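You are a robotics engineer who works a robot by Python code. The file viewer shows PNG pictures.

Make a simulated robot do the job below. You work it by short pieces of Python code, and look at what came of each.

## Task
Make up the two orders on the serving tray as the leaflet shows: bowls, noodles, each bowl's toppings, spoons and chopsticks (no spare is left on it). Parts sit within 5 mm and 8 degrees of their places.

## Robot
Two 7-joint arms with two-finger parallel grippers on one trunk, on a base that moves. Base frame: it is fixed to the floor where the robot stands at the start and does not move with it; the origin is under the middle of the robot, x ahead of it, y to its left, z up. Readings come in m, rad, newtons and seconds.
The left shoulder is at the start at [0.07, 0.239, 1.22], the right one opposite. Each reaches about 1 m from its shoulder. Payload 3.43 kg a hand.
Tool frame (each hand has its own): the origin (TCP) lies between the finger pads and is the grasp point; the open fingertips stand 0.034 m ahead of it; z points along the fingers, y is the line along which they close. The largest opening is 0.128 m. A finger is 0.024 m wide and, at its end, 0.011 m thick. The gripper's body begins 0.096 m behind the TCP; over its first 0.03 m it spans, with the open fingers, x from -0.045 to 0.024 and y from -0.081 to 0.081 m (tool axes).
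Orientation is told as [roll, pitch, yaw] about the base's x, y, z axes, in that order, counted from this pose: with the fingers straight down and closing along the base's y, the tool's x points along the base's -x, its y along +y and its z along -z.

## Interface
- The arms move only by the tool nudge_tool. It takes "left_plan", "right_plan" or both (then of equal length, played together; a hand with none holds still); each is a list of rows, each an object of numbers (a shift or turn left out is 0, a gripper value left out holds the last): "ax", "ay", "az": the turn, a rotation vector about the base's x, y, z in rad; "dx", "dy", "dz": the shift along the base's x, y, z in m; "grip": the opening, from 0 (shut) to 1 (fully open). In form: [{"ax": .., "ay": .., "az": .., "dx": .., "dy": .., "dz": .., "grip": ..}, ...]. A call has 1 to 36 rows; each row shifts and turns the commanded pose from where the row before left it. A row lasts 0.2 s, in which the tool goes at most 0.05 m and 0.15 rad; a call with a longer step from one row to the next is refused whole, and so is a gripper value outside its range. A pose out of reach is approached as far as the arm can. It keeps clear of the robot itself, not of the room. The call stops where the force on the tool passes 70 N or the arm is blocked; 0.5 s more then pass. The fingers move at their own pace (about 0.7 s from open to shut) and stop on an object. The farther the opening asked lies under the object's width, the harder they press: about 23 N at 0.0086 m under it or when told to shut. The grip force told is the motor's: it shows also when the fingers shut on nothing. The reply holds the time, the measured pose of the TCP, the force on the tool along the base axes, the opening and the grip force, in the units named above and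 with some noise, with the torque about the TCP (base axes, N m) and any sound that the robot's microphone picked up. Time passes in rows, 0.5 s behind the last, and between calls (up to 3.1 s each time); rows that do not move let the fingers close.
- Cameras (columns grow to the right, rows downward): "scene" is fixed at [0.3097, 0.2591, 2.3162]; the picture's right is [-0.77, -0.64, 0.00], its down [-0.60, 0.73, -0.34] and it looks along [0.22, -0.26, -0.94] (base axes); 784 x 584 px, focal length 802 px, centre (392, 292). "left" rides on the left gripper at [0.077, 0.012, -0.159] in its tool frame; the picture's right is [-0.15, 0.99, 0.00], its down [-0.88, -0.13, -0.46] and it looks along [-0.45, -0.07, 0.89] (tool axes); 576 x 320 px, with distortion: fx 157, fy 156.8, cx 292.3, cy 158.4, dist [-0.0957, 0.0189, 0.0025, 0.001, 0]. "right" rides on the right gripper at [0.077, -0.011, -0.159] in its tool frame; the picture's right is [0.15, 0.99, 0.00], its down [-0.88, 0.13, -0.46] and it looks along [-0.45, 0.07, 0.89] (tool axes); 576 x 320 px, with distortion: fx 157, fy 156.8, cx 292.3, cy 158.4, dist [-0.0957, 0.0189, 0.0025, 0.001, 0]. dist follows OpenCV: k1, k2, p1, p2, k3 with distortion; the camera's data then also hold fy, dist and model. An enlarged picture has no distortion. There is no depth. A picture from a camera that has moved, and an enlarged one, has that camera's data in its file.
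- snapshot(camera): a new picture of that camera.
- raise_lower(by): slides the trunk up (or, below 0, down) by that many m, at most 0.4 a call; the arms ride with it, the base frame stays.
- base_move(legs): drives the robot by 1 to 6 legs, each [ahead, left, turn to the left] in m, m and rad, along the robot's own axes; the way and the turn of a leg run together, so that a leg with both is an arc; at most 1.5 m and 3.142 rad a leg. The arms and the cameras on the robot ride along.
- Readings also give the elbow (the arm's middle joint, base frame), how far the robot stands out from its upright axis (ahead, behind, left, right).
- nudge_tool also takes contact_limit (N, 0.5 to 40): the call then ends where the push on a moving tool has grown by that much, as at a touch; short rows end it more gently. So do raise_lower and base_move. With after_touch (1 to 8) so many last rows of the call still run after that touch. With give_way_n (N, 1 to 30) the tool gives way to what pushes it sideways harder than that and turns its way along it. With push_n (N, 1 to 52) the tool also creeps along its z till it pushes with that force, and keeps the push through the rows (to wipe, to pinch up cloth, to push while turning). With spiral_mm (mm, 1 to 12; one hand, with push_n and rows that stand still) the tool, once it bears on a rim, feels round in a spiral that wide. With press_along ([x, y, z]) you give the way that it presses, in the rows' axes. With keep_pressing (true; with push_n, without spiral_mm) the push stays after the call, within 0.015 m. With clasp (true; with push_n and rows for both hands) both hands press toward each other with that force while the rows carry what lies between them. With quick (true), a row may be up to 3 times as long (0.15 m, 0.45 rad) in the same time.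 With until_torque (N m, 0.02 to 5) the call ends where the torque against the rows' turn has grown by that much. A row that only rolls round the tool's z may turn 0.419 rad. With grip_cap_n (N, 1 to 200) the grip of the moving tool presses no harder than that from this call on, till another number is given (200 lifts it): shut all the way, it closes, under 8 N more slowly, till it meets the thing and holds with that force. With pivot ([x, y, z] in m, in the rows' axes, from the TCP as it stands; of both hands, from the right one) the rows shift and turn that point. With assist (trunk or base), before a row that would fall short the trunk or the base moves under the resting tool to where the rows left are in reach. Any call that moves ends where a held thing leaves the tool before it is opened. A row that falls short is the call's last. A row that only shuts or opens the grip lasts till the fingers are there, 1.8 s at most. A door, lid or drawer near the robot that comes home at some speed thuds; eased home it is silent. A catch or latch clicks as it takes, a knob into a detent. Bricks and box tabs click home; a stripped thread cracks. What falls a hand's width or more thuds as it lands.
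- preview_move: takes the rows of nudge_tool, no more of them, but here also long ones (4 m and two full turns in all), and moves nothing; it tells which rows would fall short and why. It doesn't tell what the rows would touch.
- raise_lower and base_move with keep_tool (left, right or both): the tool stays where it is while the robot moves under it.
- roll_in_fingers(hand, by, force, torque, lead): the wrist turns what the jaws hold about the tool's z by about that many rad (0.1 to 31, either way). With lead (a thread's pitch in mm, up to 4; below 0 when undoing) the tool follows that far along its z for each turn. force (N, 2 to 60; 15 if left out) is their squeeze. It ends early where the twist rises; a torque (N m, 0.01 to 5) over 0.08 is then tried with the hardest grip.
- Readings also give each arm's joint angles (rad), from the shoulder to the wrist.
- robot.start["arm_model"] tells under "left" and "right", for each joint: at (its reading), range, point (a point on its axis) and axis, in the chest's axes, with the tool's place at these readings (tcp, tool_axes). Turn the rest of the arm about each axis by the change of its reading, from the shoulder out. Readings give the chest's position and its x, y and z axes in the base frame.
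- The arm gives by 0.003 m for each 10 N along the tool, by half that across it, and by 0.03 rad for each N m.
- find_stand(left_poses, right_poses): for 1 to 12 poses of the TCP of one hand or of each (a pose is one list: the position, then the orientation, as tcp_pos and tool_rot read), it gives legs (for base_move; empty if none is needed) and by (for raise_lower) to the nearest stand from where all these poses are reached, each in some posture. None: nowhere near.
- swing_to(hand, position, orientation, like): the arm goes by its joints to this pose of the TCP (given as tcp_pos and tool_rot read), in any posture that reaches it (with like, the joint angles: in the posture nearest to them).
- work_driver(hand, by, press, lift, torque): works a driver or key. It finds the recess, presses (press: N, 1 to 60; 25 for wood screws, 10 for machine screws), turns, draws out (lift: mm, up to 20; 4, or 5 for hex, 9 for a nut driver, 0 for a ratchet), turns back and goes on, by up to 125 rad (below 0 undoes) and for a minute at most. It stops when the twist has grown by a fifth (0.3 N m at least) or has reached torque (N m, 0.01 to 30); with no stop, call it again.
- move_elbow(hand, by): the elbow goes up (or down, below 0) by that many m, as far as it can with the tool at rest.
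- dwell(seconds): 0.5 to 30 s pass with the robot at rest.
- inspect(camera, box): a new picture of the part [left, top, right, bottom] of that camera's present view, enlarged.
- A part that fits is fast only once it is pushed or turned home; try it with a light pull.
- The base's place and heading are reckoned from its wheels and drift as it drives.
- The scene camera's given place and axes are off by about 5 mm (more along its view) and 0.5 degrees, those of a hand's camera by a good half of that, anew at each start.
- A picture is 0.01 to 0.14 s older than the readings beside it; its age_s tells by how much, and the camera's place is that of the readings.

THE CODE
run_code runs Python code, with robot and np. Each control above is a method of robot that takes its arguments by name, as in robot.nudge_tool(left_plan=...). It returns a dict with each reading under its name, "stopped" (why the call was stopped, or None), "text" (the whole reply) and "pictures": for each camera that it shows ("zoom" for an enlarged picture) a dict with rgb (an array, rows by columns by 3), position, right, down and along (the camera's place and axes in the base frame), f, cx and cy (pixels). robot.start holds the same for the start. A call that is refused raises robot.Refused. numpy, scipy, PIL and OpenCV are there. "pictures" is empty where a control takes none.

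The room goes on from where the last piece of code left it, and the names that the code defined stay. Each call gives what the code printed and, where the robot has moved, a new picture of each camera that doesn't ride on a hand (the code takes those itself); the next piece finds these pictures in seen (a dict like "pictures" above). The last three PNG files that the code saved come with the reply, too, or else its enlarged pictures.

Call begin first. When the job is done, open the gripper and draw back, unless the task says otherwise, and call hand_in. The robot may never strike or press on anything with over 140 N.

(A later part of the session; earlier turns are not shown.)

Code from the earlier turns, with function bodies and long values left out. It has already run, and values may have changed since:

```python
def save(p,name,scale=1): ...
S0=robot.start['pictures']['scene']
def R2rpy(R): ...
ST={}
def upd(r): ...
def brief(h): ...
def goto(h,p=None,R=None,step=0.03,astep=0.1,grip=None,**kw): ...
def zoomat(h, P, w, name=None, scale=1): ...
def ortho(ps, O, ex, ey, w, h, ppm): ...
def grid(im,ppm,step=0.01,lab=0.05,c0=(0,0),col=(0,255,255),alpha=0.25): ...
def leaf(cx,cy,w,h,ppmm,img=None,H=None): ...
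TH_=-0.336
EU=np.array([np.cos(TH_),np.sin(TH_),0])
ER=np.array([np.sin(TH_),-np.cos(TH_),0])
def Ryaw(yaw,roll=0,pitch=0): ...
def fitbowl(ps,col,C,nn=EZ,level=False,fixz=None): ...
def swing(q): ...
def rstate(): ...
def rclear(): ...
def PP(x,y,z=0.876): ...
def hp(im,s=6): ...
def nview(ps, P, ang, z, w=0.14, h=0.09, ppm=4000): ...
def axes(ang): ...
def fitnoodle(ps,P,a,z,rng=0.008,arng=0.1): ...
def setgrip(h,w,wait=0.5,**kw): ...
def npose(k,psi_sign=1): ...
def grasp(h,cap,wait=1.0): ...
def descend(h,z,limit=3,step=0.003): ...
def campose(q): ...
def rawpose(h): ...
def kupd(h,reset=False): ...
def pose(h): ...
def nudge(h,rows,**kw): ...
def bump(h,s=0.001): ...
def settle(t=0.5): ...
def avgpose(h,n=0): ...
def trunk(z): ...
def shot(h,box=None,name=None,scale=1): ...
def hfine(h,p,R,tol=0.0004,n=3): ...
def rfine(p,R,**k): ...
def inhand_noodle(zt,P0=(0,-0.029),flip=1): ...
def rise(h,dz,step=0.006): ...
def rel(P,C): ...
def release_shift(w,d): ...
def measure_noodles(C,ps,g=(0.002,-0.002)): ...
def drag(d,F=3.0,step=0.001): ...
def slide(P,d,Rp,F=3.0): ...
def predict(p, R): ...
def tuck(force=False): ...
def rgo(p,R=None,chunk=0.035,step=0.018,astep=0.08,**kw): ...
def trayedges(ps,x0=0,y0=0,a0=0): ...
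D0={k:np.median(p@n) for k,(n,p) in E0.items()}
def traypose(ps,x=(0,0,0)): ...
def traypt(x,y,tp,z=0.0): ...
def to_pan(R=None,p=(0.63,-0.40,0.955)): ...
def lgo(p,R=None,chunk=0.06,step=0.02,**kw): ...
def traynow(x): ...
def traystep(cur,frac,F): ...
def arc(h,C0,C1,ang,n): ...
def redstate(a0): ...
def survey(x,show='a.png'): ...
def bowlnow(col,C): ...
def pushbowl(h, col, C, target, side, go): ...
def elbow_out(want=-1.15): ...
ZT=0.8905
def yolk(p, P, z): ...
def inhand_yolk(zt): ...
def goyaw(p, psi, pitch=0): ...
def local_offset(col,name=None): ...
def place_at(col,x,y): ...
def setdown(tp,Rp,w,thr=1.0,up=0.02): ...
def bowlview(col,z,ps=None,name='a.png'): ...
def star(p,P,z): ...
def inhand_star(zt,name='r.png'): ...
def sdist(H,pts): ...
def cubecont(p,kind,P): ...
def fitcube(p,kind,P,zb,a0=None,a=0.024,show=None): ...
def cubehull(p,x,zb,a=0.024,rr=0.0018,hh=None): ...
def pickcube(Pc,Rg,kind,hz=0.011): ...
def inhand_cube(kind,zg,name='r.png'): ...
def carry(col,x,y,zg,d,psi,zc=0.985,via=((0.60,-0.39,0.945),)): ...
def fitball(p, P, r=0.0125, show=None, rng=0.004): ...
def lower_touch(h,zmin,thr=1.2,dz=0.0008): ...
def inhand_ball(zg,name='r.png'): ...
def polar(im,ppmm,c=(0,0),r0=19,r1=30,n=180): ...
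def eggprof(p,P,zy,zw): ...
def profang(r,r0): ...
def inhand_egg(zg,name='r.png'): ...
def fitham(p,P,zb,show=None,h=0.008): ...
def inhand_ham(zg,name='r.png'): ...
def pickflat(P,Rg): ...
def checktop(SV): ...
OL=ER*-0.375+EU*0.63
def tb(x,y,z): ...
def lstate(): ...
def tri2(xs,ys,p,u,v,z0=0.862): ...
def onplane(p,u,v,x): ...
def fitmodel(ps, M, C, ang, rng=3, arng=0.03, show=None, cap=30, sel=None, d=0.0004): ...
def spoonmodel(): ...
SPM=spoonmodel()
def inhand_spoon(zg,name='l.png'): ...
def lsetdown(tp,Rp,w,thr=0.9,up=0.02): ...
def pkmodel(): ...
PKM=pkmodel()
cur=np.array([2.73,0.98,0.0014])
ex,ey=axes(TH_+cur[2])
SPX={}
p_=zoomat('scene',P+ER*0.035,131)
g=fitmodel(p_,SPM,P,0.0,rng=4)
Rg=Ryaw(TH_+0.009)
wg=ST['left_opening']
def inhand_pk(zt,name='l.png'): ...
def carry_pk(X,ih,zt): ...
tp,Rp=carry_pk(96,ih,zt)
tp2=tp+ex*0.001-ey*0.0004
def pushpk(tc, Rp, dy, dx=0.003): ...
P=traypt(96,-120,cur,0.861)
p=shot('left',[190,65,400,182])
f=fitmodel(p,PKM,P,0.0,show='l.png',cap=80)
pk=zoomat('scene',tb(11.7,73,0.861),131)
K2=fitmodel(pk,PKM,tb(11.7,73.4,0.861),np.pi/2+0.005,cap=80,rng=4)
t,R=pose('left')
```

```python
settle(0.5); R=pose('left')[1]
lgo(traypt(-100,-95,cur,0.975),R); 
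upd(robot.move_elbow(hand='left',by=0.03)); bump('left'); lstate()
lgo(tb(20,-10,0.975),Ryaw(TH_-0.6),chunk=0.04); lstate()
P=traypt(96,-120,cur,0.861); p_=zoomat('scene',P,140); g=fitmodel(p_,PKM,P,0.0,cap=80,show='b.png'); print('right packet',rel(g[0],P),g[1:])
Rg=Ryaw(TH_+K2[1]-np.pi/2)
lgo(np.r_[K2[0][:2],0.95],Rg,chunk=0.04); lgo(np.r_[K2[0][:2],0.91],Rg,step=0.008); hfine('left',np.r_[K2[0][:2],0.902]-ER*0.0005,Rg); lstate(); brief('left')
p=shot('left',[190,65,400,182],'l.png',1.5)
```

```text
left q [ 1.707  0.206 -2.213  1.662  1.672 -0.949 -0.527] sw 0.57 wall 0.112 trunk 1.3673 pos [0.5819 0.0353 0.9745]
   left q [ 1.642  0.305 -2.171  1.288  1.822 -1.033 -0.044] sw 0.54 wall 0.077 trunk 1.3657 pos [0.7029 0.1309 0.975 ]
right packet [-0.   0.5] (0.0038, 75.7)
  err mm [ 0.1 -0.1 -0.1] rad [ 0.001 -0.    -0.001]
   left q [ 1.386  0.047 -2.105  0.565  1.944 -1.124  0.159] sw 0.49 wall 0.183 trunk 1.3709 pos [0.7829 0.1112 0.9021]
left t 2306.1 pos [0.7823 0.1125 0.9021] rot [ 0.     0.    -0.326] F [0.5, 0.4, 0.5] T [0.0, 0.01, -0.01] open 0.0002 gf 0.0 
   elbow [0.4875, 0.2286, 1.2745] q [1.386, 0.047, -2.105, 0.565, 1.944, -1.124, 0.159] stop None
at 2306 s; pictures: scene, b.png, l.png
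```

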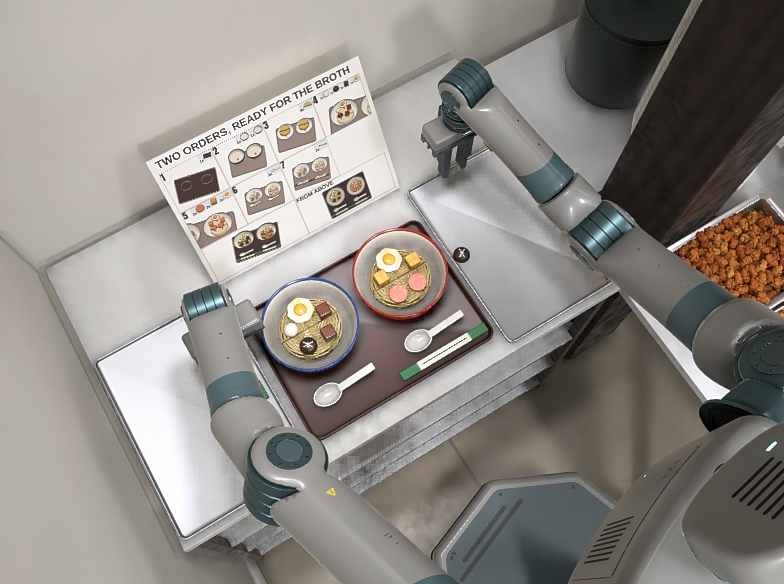

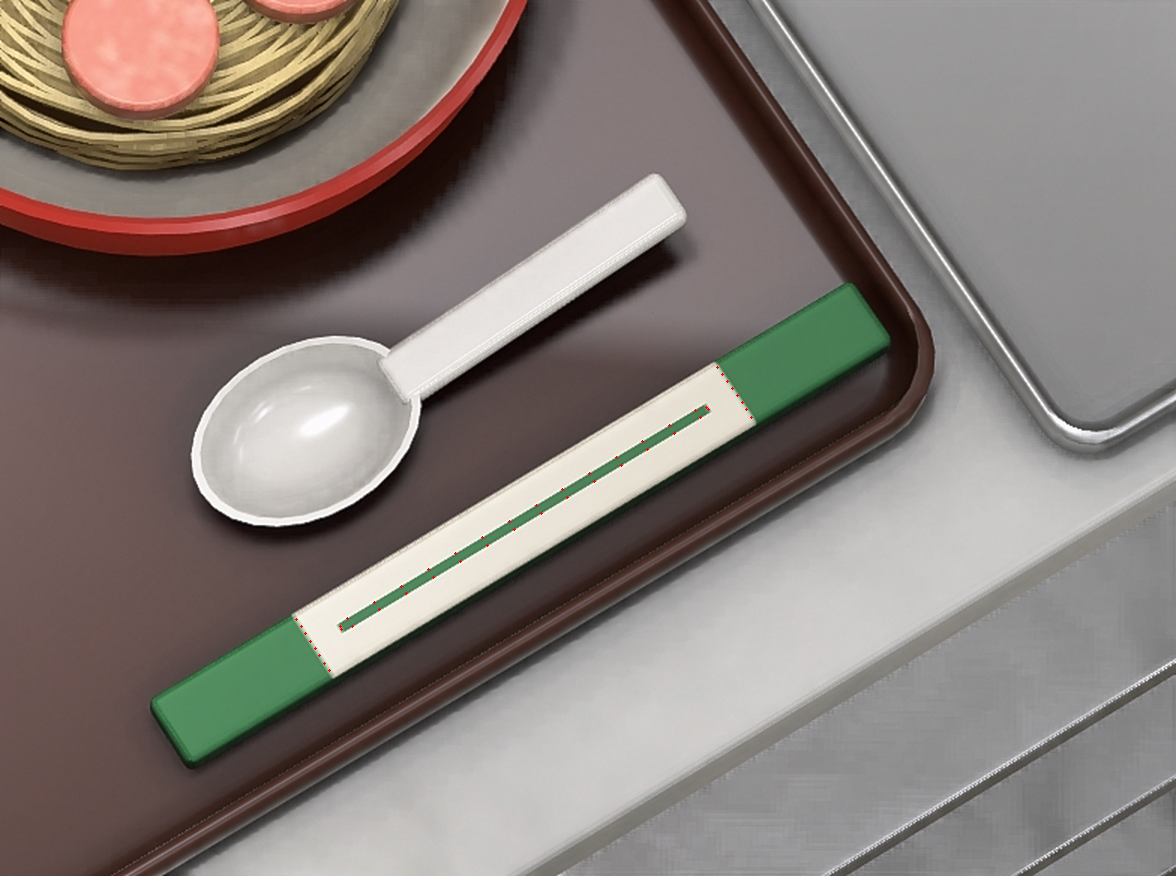

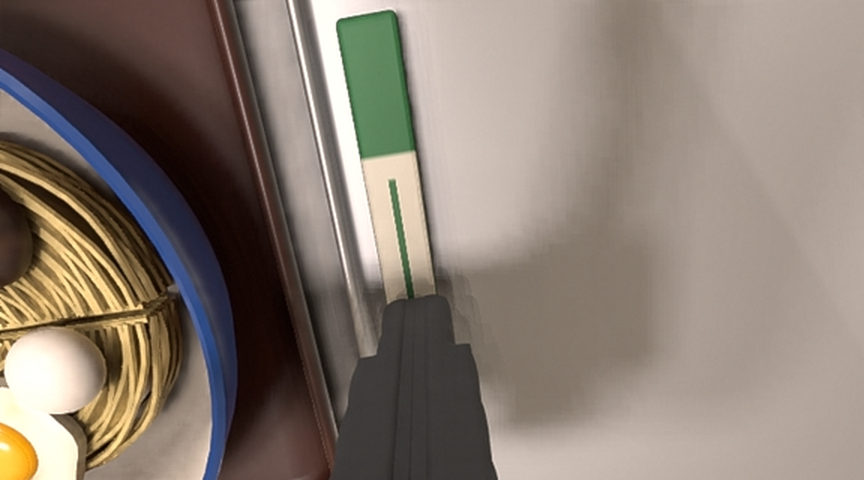

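```python
hfine('left',np.r_[K2[0][:2],0.8975]-ER*0.0005,Rg,n=2)
lower_touch('left',0.893,1.5,0.0005); brief('left')
d=(-ER*0.014-EU*0.003)/14
nudge('left',[dict(dx=d[0],dy=d[1])]*14,contact_limit=5); settle(1); brief('left')
rise('left',0.016,0.002)
setgrip('left',0.027)
t=pose('left')[0]; p=shot('left',[190,65,400,182]); f=fitmodel(p,PKM,K2[0]+d*14,K2[1],show='l.png',cap=80,rng=5,arng=0.05); print(rel(f[0],OL),rel(f[0],t),f[1:])
```

```text
err mm [-0.2 -0.  -0.3] rad [-0.001  0.002 -0.001]
   z 0.8972 F -0.1   z 0.8968 F -0.7   z 0.8966 F 0.7   z 0.8964 F 1.9 (1.4)
left t 2320.8 pos [0.7824 0.112  0.8971] rot [ 0.003 -0.001 -0.326] F [0.2, 0.0, 2.1] T [-0.04, -0.01, 0.02] open 0.0002 gf 0.1 
   elbow [0.4882, 0.2278, 1.27] q [1.372, 0.035, -2.101, 0.534, 1.939, -1.126, 0.145] stop None
left t 2324.9 pos [0.783  0.1259 0.8964] rot [ 0.003 -0.001 -0.326] F [-1.0, 1.3, 1.7] T [-0.05, -0.02, 0.02] open 0.0002 gf 0.1 
   elbow [0.4895, 0.2357, 1.2711] q [1.374, 0.059, -2.094, 0.553, 1.932, -1.122, 0.14] stop None
[-0.8 68.7] [ 2.  -0.3] (1.5768, 66.7)
at 2328 s; pictures: scene, l.png
```

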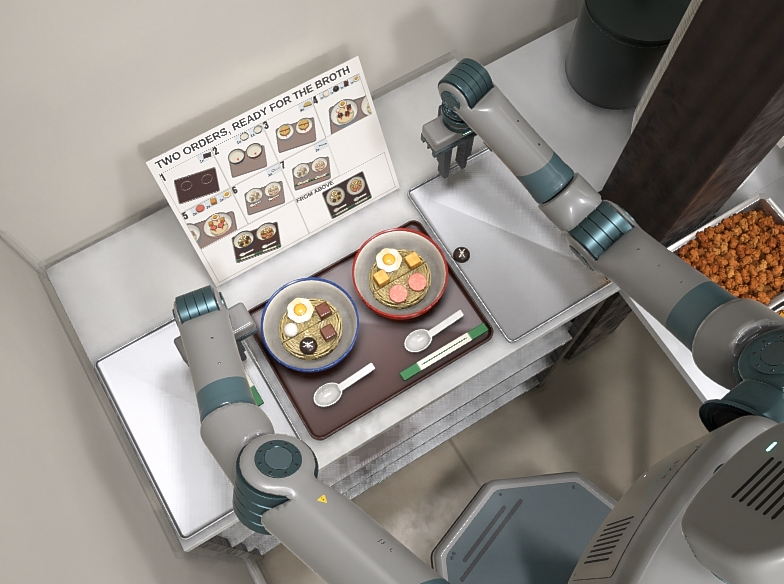

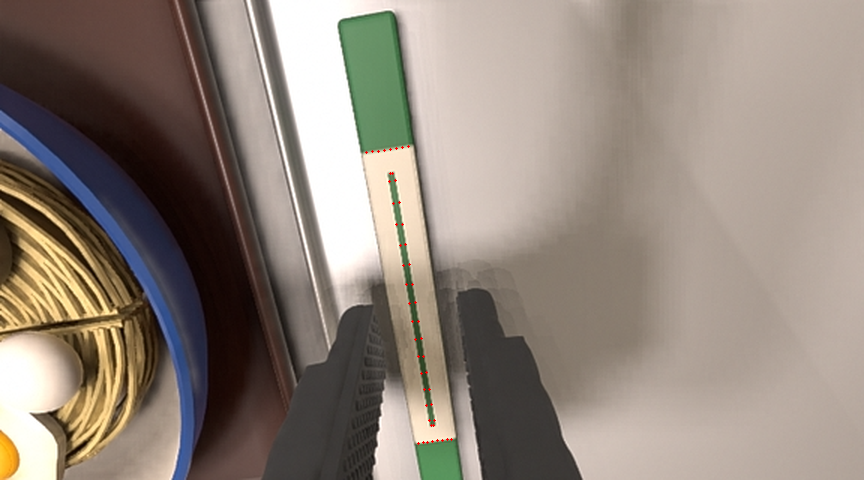

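```python
Rg=Ryaw(TH_+f[1]-np.pi/2); G=f[0]-ER*0.0003+EU*0.006
hfine('left',np.r_[G[:2],0.903],Rg,n=2); descend('left',0.892,2.0,0.002); hfine('left',np.r_[G[:2],0.891],Rg,n=2)
grasp('left',8); zg=pose('left')[0][2]; wg=ST['left_opening']; zt=zg-0.8965+0.034
rise('left',0.006,0.002); rise('left',0.02,0.004); settle(0.5); brief('left')
def inhand_pk(zt,x0=0.006,name='l.png'):
    p=shot('left',[190,65,400,182]); t,R=p['tcp'],p['R']; yaw=R2rpy(R)[2]-TH_; P=t+R@[x0,0,zt]
    f=fitmodel(p,PKM,P,np.pi/2+yaw,show=name,cap=80,arng=0.02); d=R.T@(f[0]-t); a=f[1]-np.pi/2-yaw; print('in hand',np.round(d*1000,1),round(a,4),f[2]); return d,a
ih=inhand_pk(zt); print(zt)
assert 0.016<wg<0.019
tp,Rp=carry_pk(-96,ih,zt); ih2=inhand_pk(zt)
pl=zoomat('scene',traypt(-170,-116,cur,0.865),80); ps=zoomat('scene',traypt(-15,-116,cur,0.865),80)
zt_=pose('left')[0][2]-zt
a=grid(ortho(ps,traypt(-15,-120,cur,zt_-0.0005),ex,ey,0.06,0.05,10000),10000,c0=(-0.015,-0.12),lab=0.01,alpha=0.2)
b=grid(ortho(pl,traypt(-175,-120,cur,zt_-0.0005),ex,ey,0.06,0.05,10000),10000,c0=(-0.175,-0.12),lab=0.01,alpha=0.2)
save(np.hstack([b,a]),'a.png'); pw=shot('left',[140,30,440,197],'l2.png',1.5)
```

```text
err mm [-0.5 -0.1  0.1] rad [ 0.002 -0.001 -0.001]
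  err mm [ 0.2  0.1 -0. ] rad [0.    0.001 0.003]
  grip 0.0177 6.3 [0.9, -1.3, 0.3]
left t 2338.5 pos [0.7882 0.1224 0.9166] rot [ 0.003  0.003 -0.338] F [0.0, 0.3, -0.2] T [0.0, 0.02, -0.04] open 0.0174 gf 6.3 
   elbow [0.4916, 0.2371, 1.2839] q [1.419, 0.063, -2.117, 0.581, 1.967, -1.145, 0.138] stop None
in hand [ 6.   0.2 28.7] -0.0011 64.8
0.028691040935545614
   left q [ 1.646  0.335 -2.169  1.323  1.799 -1.037  0.571] sw 0.53 wall 0.065 trunk 1.3714 pos [0.6964 0.1436 0.9805]
   left q [ 1.714  0.365 -2.227  1.607  1.702 -0.969  0.822] sw 0.57 wall 0.055 trunk 1.3677 pos [0.6265 0.1251 0.9804]
   left q [ 1.658  0.377 -2.128  1.73   1.569 -1.04  -0.579] sw 0.46 wall 0.053 trunk 1.3717 pos [0.5837 0.0974 0.9814]
   left q [ 1.649  0.255 -2.117  1.747  1.548 -1.035 -0.421] sw 0.45 wall 0.095 trunk 1.3718 pos [0.5578 0.0326 0.9788]
  err mm [ 0.1 -0.2 -0. ] rad [-0.002  0.001 -0.002]
left t 2359.7 pos [0.5586 0.0327 0.9058] rot [ 0.     0.006 -1.901] F [-0.6, 0.7, -0.7] T [-0.01, 0.01, 0.01] open 0.0174 gf 5.8 
   elbow [0.4918, 0.3062, 1.3385] q [1.539, 0.215, -2.169, 1.653, 1.466, -0.972, -0.417] stop None
in hand [ 5.9  0.2 28.7] -0.0014 63.9
at 2360 s; pictures: scene, l.png, a.png, l2.png
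```

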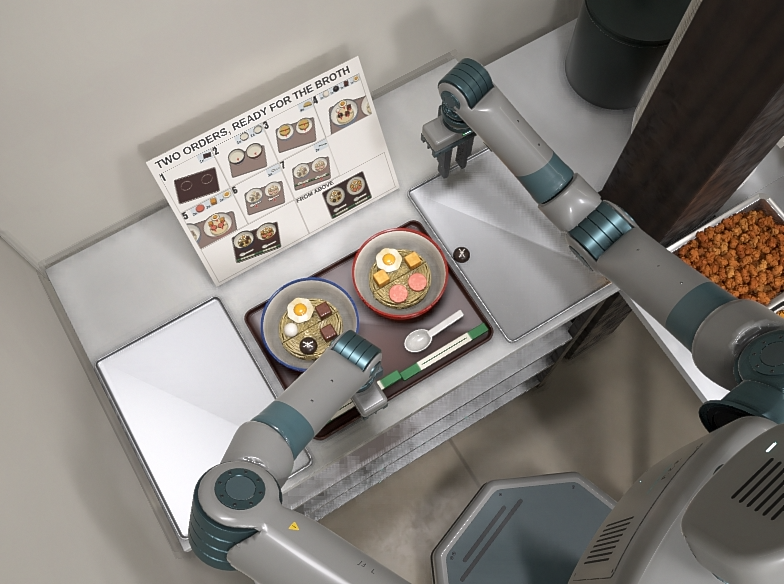

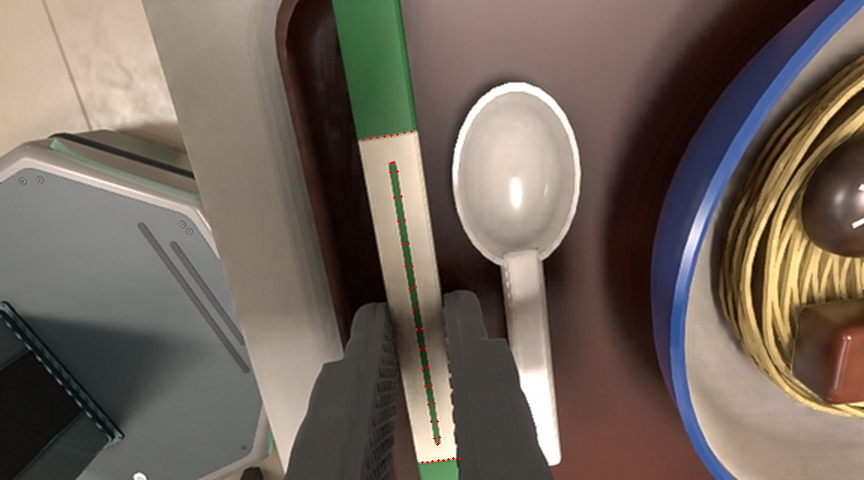

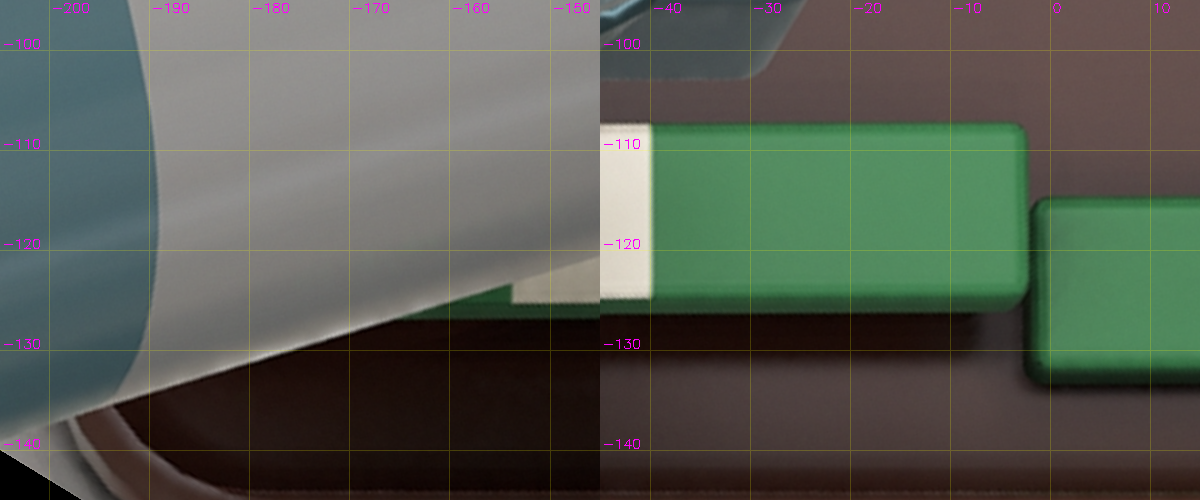

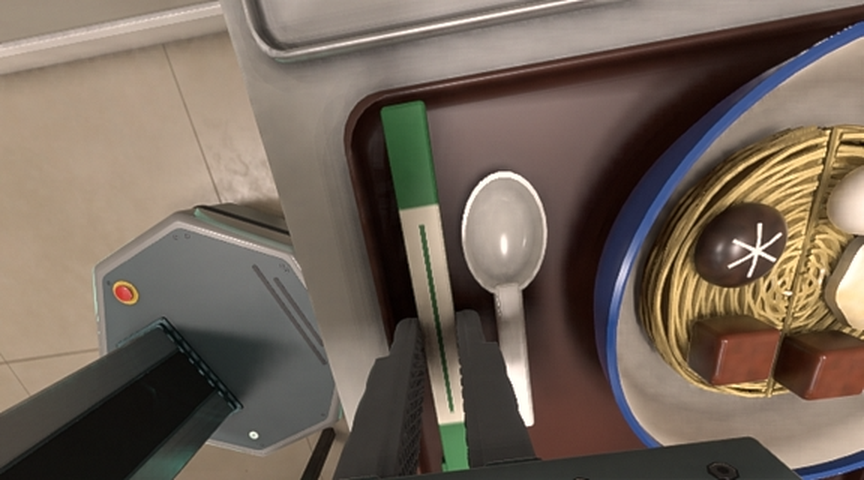

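```python
tp2=tp+ex*0.0007-ey*0.0003
goto('left',tp2+[0,0,0.005],Rp,step=0.002)
lsetdown(tp2-[0,0,0.0003],Rp,wg+0.0052,thr=0.9,up=0.018); brief('left')
P=traypt(-96,-116.5,cur,0.861); p=shot('left',[190,65,400,182]); f=fitmodel(p,PKM,P,0.0,cap=80); print(rel(f[0],P),f[1:])
assert np.abs(rel(f[0],P)).max()<2
pushpk(tp2,Rp,0.0038,dx=-0.003)
P=traypt(-96,-120,cur,0.861); p=shot('left',[170,45,420,184]); f=fitmodel(p,PKM,P,0.0,show='l.png',cap=80); print(rel(f[0],P),f[1:])
```

```text
err mm [-0.1  0.2  0. ] rad [-0.001 -0.001  0.002]
   z 0.8908 F 0.0   z 0.8904 F 2.5 (2.7)
left t 2376.2 pos [0.5576 0.0322 0.9076] rot [-0.005  0.004 -1.908] F [0.5, 0.9, 0.4] T [0.0, 0.03, -0.02] open 0.0226 gf 0.0 
   elbow [0.496, 0.3023, 1.3353] q [1.536, 0.218, -2.159, 1.653, 1.471, -0.984, -0.433] stop None
[ 1.1 -1.1] (-0.0022, 60.3)
  err mm [ 0.3 -0.2 -0.1] rad [-0.    -0.    -0.002]
  err mm [-0.1  0.3  0.4] rad [-0.    -0.001  0.002]
pushed to [ 0.3 -5.6] [-0.2, 0.7, -0.1]
[0.7 0.4] (-0.0024, 61.7)
at 2388 s; pictures: scene, l.png
```

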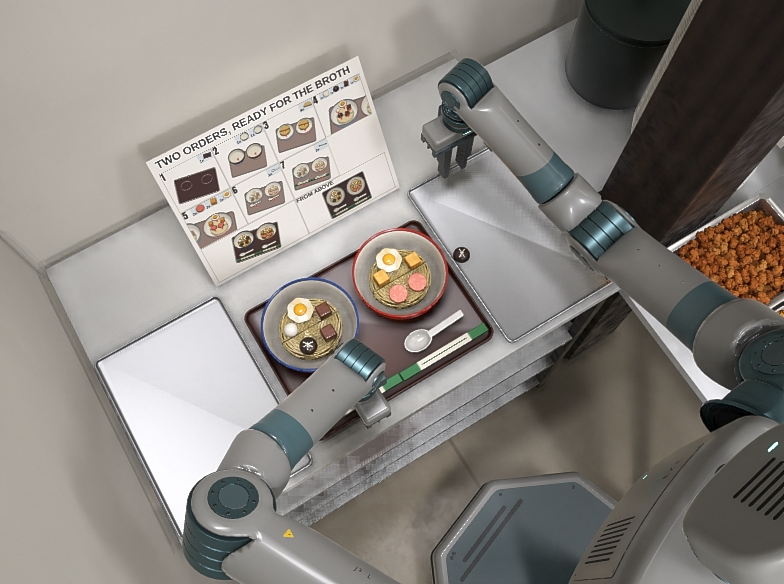

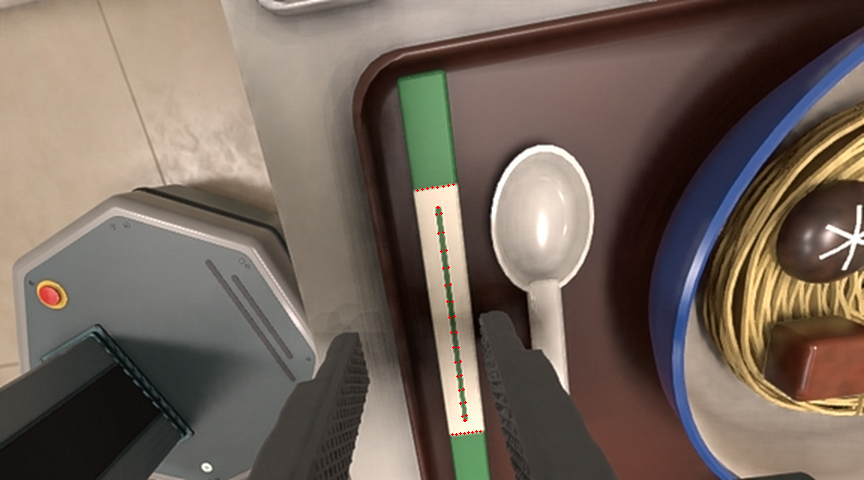

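```python
rise('left',0.02,0.005); t,R=pose('left'); lgo(t+[0,0,0.05]+EU*0.02,R)
upd(robot.move_elbow(hand='left',by=0.03)); bump('left'); lstate()
lgo(tb(20,-10,1.01),Ryaw(TH_-0.6),chunk=0.04); lstate()
lgo(tb(-70,45,1.08),Ryaw(TH_),chunk=0.04); lstate()
def final(show=True):
    TRn=[shot('scene',[x_,y,x_+150,y+112]) for x_ in(225,365) for y in(205,300,385)]
    E=trayedges(TRn,*cur); Rm=np.array([[np.cos(cur[2]),-np.sin(cur[2])],[np.sin(cur[2]),np.cos(cur[2])]])
    print('tray edges',{k:(len(p),np.round(np.percentile(((p-cur[:2])@Rm)@n-D0[k],[10,50,90]),2).tolist()) for k,(n,p) in E.items() if len(p) and k in('far','right')})
    out={'tray':cur}
    for col,X in(('blue',-98),('red',98)):
        C=traypt(X,44,cur,0.916); p=zoomat('scene',C,150); f=fitbowl([p],col,C,level=True,fixz=0.916); print(col,'bowl',rel(f[0],C),f[2:]); out[col]=f[0]; out[col+'pic']=zoomat('scene',C-[0,0,0.016],100)
        for nm,a_,s in(('far',TH_+cur[2],0.002),('near',TH_+cur[2]+np.pi,-0.001)):
            g=fitnoodle([p],C+EU*s,a_,ZT); print('   noodle',nm,rel(g[0],C),round(np.degrees(g[1]-a_),1),g[2])
    checktop(out)
    for nm,M,X,Y,z,o_,kw in(('spoon L',SPM,-132.6,-78,0.853,0.035,{}),('spoon R',SPM,63.4,-78,0.853,0.035,{}),('packet L',PKM,-96,-120,0.861,0,dict(cap=80)),('packet R',PKM,96,-120,0.861,0,dict(cap=80))):
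        P=traypt(X,Y,cur,z); g=fitmodel(zoomat('scene',P+ER*o_,135),M,P,0.0,**kw); print(nm,rel(g[0],P),round(np.degrees(g[1]-cur[2]),1),g[2])
    ex,ey=axes(TH_+cur[2])
    save(ortho(TRn,traypt(0,0,cur,0.875),ex,ey,0.44,0.33,2600),'a.png'); save(leaf(0,0,440,330,2.6),'b.png')
    return out
FV=final()
```

```text
left q [ 1.73   0.208 -2.222  1.74   1.635 -0.937 -0.447] sw 0.58 wall 0.111 trunk 1.3685 pos [0.5599 0.0338 0.9796]
   left q [ 1.688  0.325 -2.14   1.328  1.826 -1.087 -0.03 ] sw 0.51 wall 0.071 trunk 1.3676 pos [0.7019 0.1297 1.0098]
   left q [ 1.705  0.304 -2.101  0.949  1.976 -1.262  0.206] sw 0.50 wall 0.079 trunk 1.3691 pos [0.7845 0.1967 1.0795]
tray edges {'far': (23, [-0.05, 0.0, 0.05]), 'right': (34, [-0.08, -0.0, 0.0])}
blue bowl [-0.9 -1.5] (array([181]), np.float64(0.202))
   noodle far [-1.3  1.4] -0.6 0.28
   noodle near [-1.3 -1. ] 0.0 0.45
red bowl [-1.5 -0.8] (array([155]), np.float64(0.106))
   noodle far [-0.6  0.7] 1.1 0.25
   noodle near [-0.7 -2. ] 0.3 0.48
blue egg (0, 37) vs tray [-1.9 -0.7] vs bowl [-1.   0.8] (np.float64(-0.75), np.float64(0.16))
blue ball (-35.2, 11.4) vs tray [-0.9 -1.3] vs bowl [0.  0.2] None
blue beef (35.2, 11.4) vs tray [-0.1  0.1] vs bowl [0.8 1.6] (np.float64(0.2), 0.17)
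blue mush (-21.7, -30) vs tray [-1.4 -1.2] vs bowl [-0.5  0.3] 0.0
blue beef (21.7, -30) vs tray [-0.4 -0.2] vs bowl [0.5 1.3] (np.float64(3.8), 0.42)
red egg (0, 37) vs tray [-2.9 -0.1] vs bowl [-1.4  0.7] (np.float64(1.75), np.float64(0.19))
red tofu (-35.2, 11.4) vs tray [-1.  -1.7] vs bowl [ 0.5 -0.9] (np.float64(-0.1), 0.3)
red tofu (35.2, 11.4) vs tray [-0.9 -1.6] vs bowl [ 0.6 -0.8] (np.float64(1.1), 0.32)
red ham (-21.7, -30) vs tray [-1.1 -0.1] vs bowl [0.4 0.6] None
red ham (21.7, -30) vs tray [-0.8  1. ] vs bowl [0.7 1.8] None
spoon L [-1.4 -0.8] 0.1 29.8
spoon R [0.2 0.5] 0.1 29.5
packet L [-0.3  1.4] -0.1 76.4
packet R [-0.   0.5] 0.2 76.0
at 2400 s; pictures: scene, a.png, b.png
```

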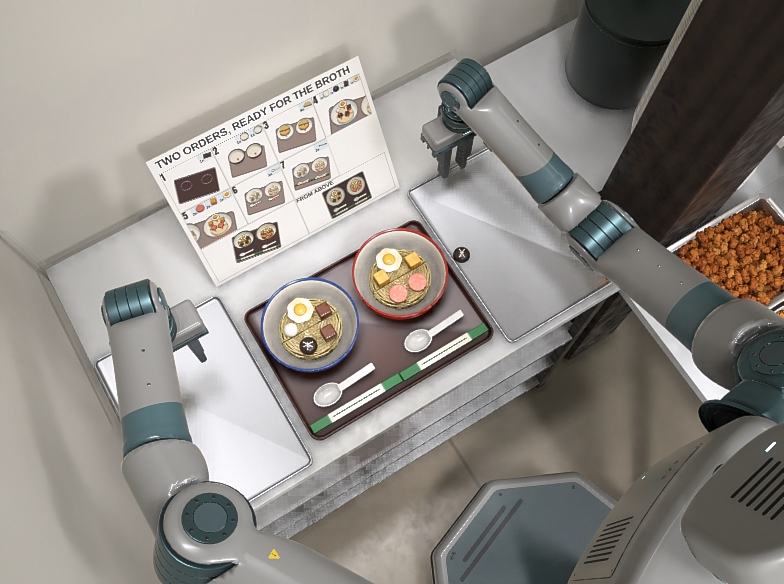

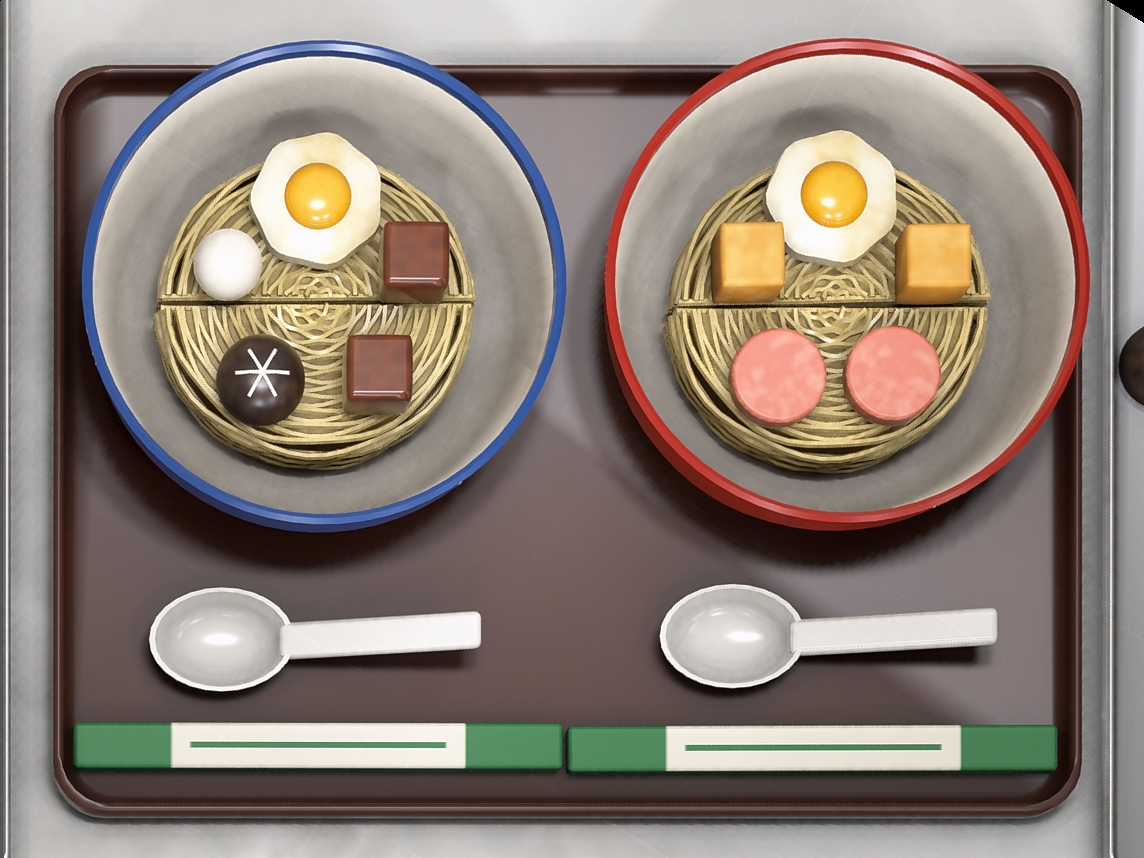

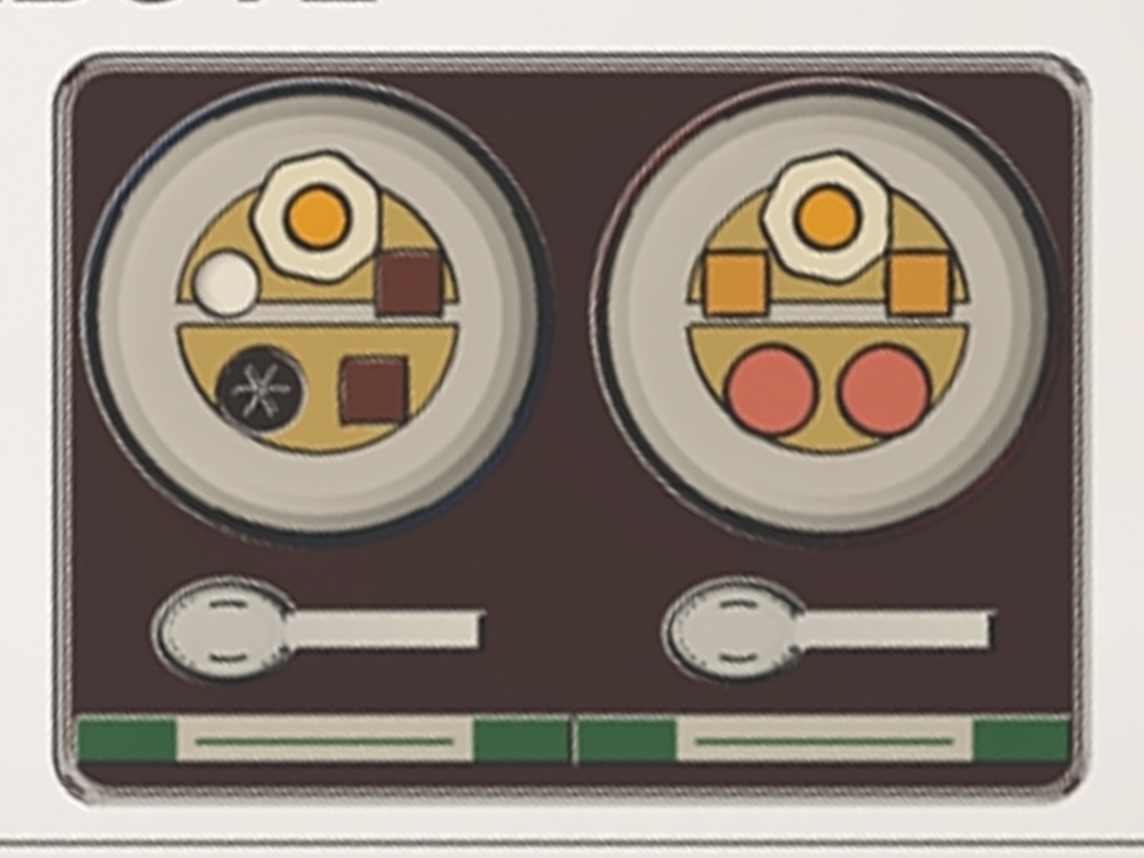

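```python
upd(robot.raise_lower(by=float(1.45-ST['chest position'][2]))); kupd('left',True); kupd('right',True); rstate(); lstate()
rgo([0.745,-0.47,1.075]); rstate()
upd(robot.nudge_tool(left_plan=[dict(grip=1.0)],right_plan=[dict(grip=1.0)])); settle(15)
brief('left'); brief('right')
FV=final()
s0=S0['rgb']; s1=shot('scene')['rgb']; save(np.hstack([s0,s1]),'c.png')
```

```text
q [ 0.777  0.384 -0.108  1.227  0.387 -1.979  0.3  ] swivel -1.21 {'post': 0.121, 'counter': 0.183, 'cont': 0.316, 'table': 0.09, 'bin': 0.29}
   left q [ 1.719  0.298 -2.129  0.953  2.002 -1.25   0.202] sw 0.53 wall 0.078 trunk 1.4482 pos [0.785  0.1963 1.1594]
   q [ 0.96   0.414 -0.141  0.906  0.37  -1.854  0.182] swivel -1.21 {'post': 0.123, 'counter': 0.246, 'cont': 0.348, 'table': 0.111, 'bin': 0.257}
left t 2420.5 pos [0.7839 0.1974 1.16  ] rot [ 0.002  0.005 -0.338] F [0.5, 0.1, 0.0] T [0.01, 0.02, -0.01] open 0.128 gf 0.1 
   elbow [0.4843, 0.3399, 1.4927] q [1.721, 0.298, -2.129, 0.953, 2.002, -1.251, 0.208] stop None
right t 2420.5 pos [ 0.7441 -0.4704  1.0753] rot [ 0.004 -0.001 -0.333] F [-1.1, 0.5, -0.2] T [0.0, -0.02, 0.01] open 0.1275 gf 0.1 
   elbow [0.4115, -0.4068, 1.2494] q [0.962, 0.412, -0.143, 0.901, 0.37, -1.854, 0.18] stop None
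tray edges {'far': (23, [-0.05, 0.0, 0.05]), 'right': (34, [-0.13, -0.05, 0.04])}
blue bowl [-1.  -1.5] (array([182]), np.float64(0.202))
   noodle far [-1.7  1.7] 0.3 0.28
   noodle near [-1.3 -0.7] 0.3 0.45
red bowl [-1.6 -0.7] (array([144]), np.float64(0.103))
   noodle far [-0.6  0.7] 1.1 0.25
   noodle near [-0.7 -2. ] 0.3 0.48
blue egg (0, 37) vs tray [-1.9 -0.7] vs bowl [-1.   0.8] (np.float64(-0.75), np.float64(0.16))
blue ball (-35.2, 11.4) vs tray [-0.9 -1.5] vs bowl [ 0.1 -0. ] None
blue beef (35.2, 11.4) vs tray [-0.2  0.1] vs bowl [0.8 1.6] (np.float64(0.2), 0.16)
blue mush (-21.7, -30) vs tray [-1.4 -1.2] vs bowl [-0.5  0.3] 0.0
blue beef (21.7, -30) vs tray [-0.5 -0.9] vs bowl [0.5 0.6] (np.float64(0.7), 0.15)
red egg (0, 37) vs tray [-2.9 -0. ] vs bowl [-1.3  0.7] (np.float64(1.75), np.float64(0.19))
red tofu (-35.2, 11.4) vs tray [-1.1 -1.7] vs bowl [ 0.5 -0.9] (np.float64(0.1), 0.28)
red tofu (35.2, 11.4) vs tray [-1.  -1.6] vs bowl [ 0.6 -0.9] (np.float64(0.9), 0.39)
red ham (-21.7, -30) vs tray [-1.1 -0.1] vs bowl [0.5 0.7] None
red ham (21.7, -30) vs tray [-0.9  1.2] vs bowl [0.7 1.9] None
spoon L [-1.4 -0.8] 0.1 29.9
spoon R [0.2 0.5] 0.1 29.6
packet L [-0.3  1.4] -0.1 76.3
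packet R [-0.   0.5] 0.2 76.1
at 2421 s; pictures: scene, a.png, b.png, c.png
```

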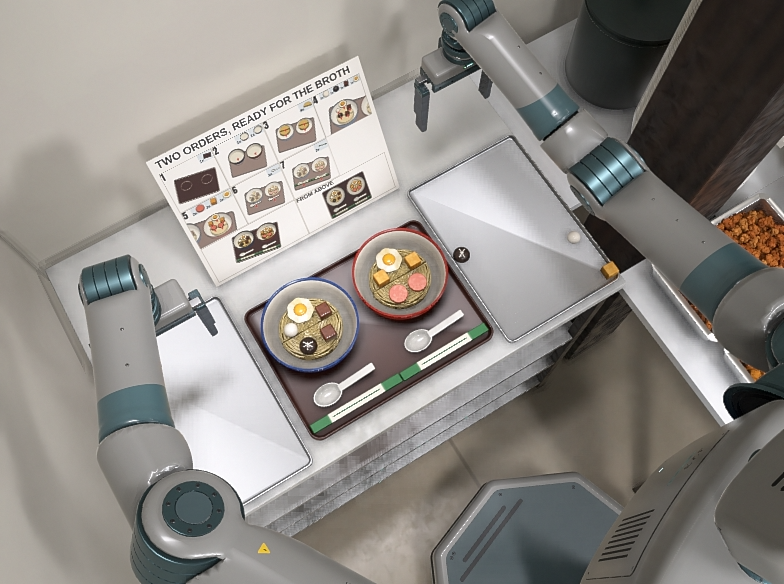

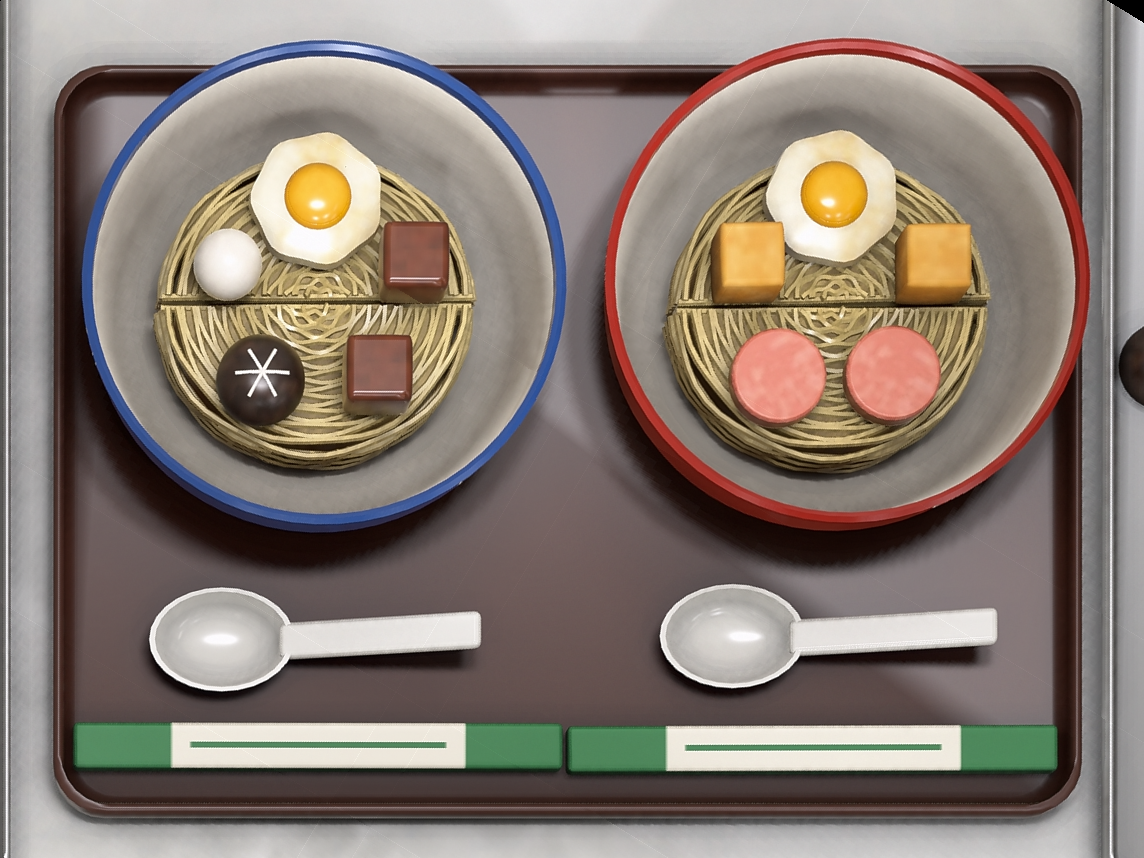

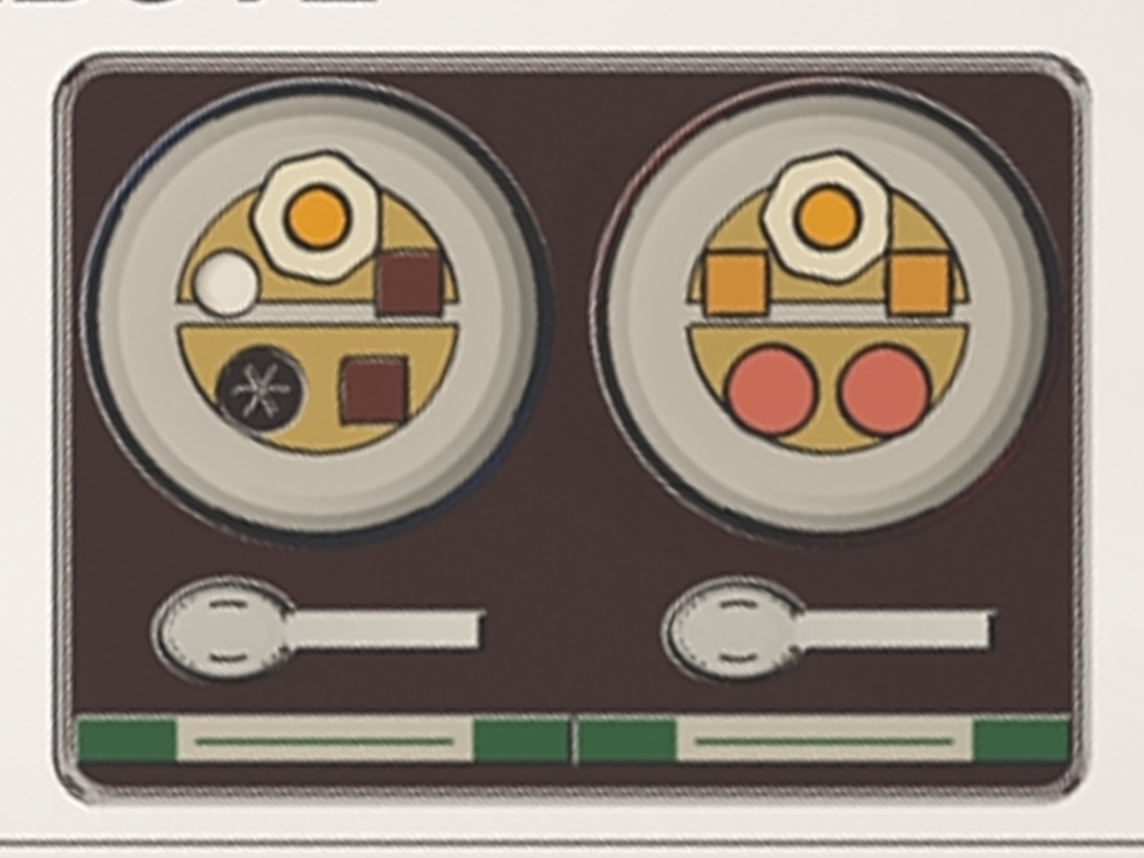

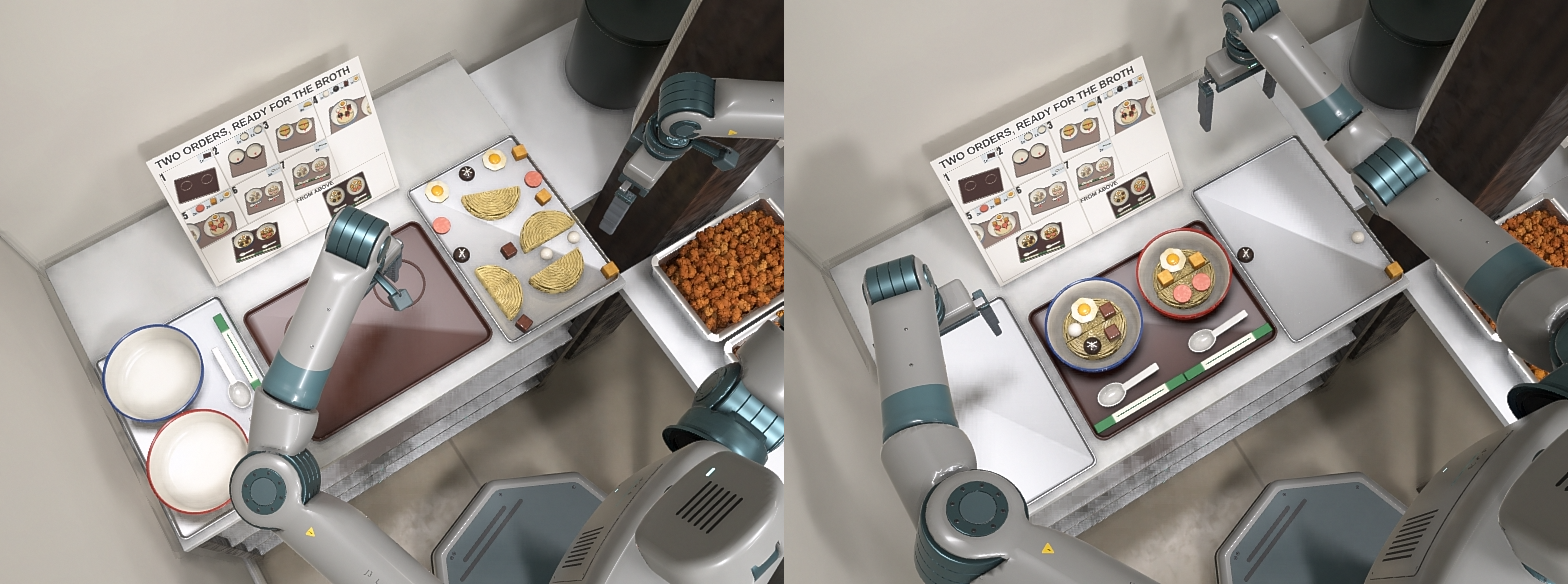

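Request:
hand_in()

```text
Handed in.
```

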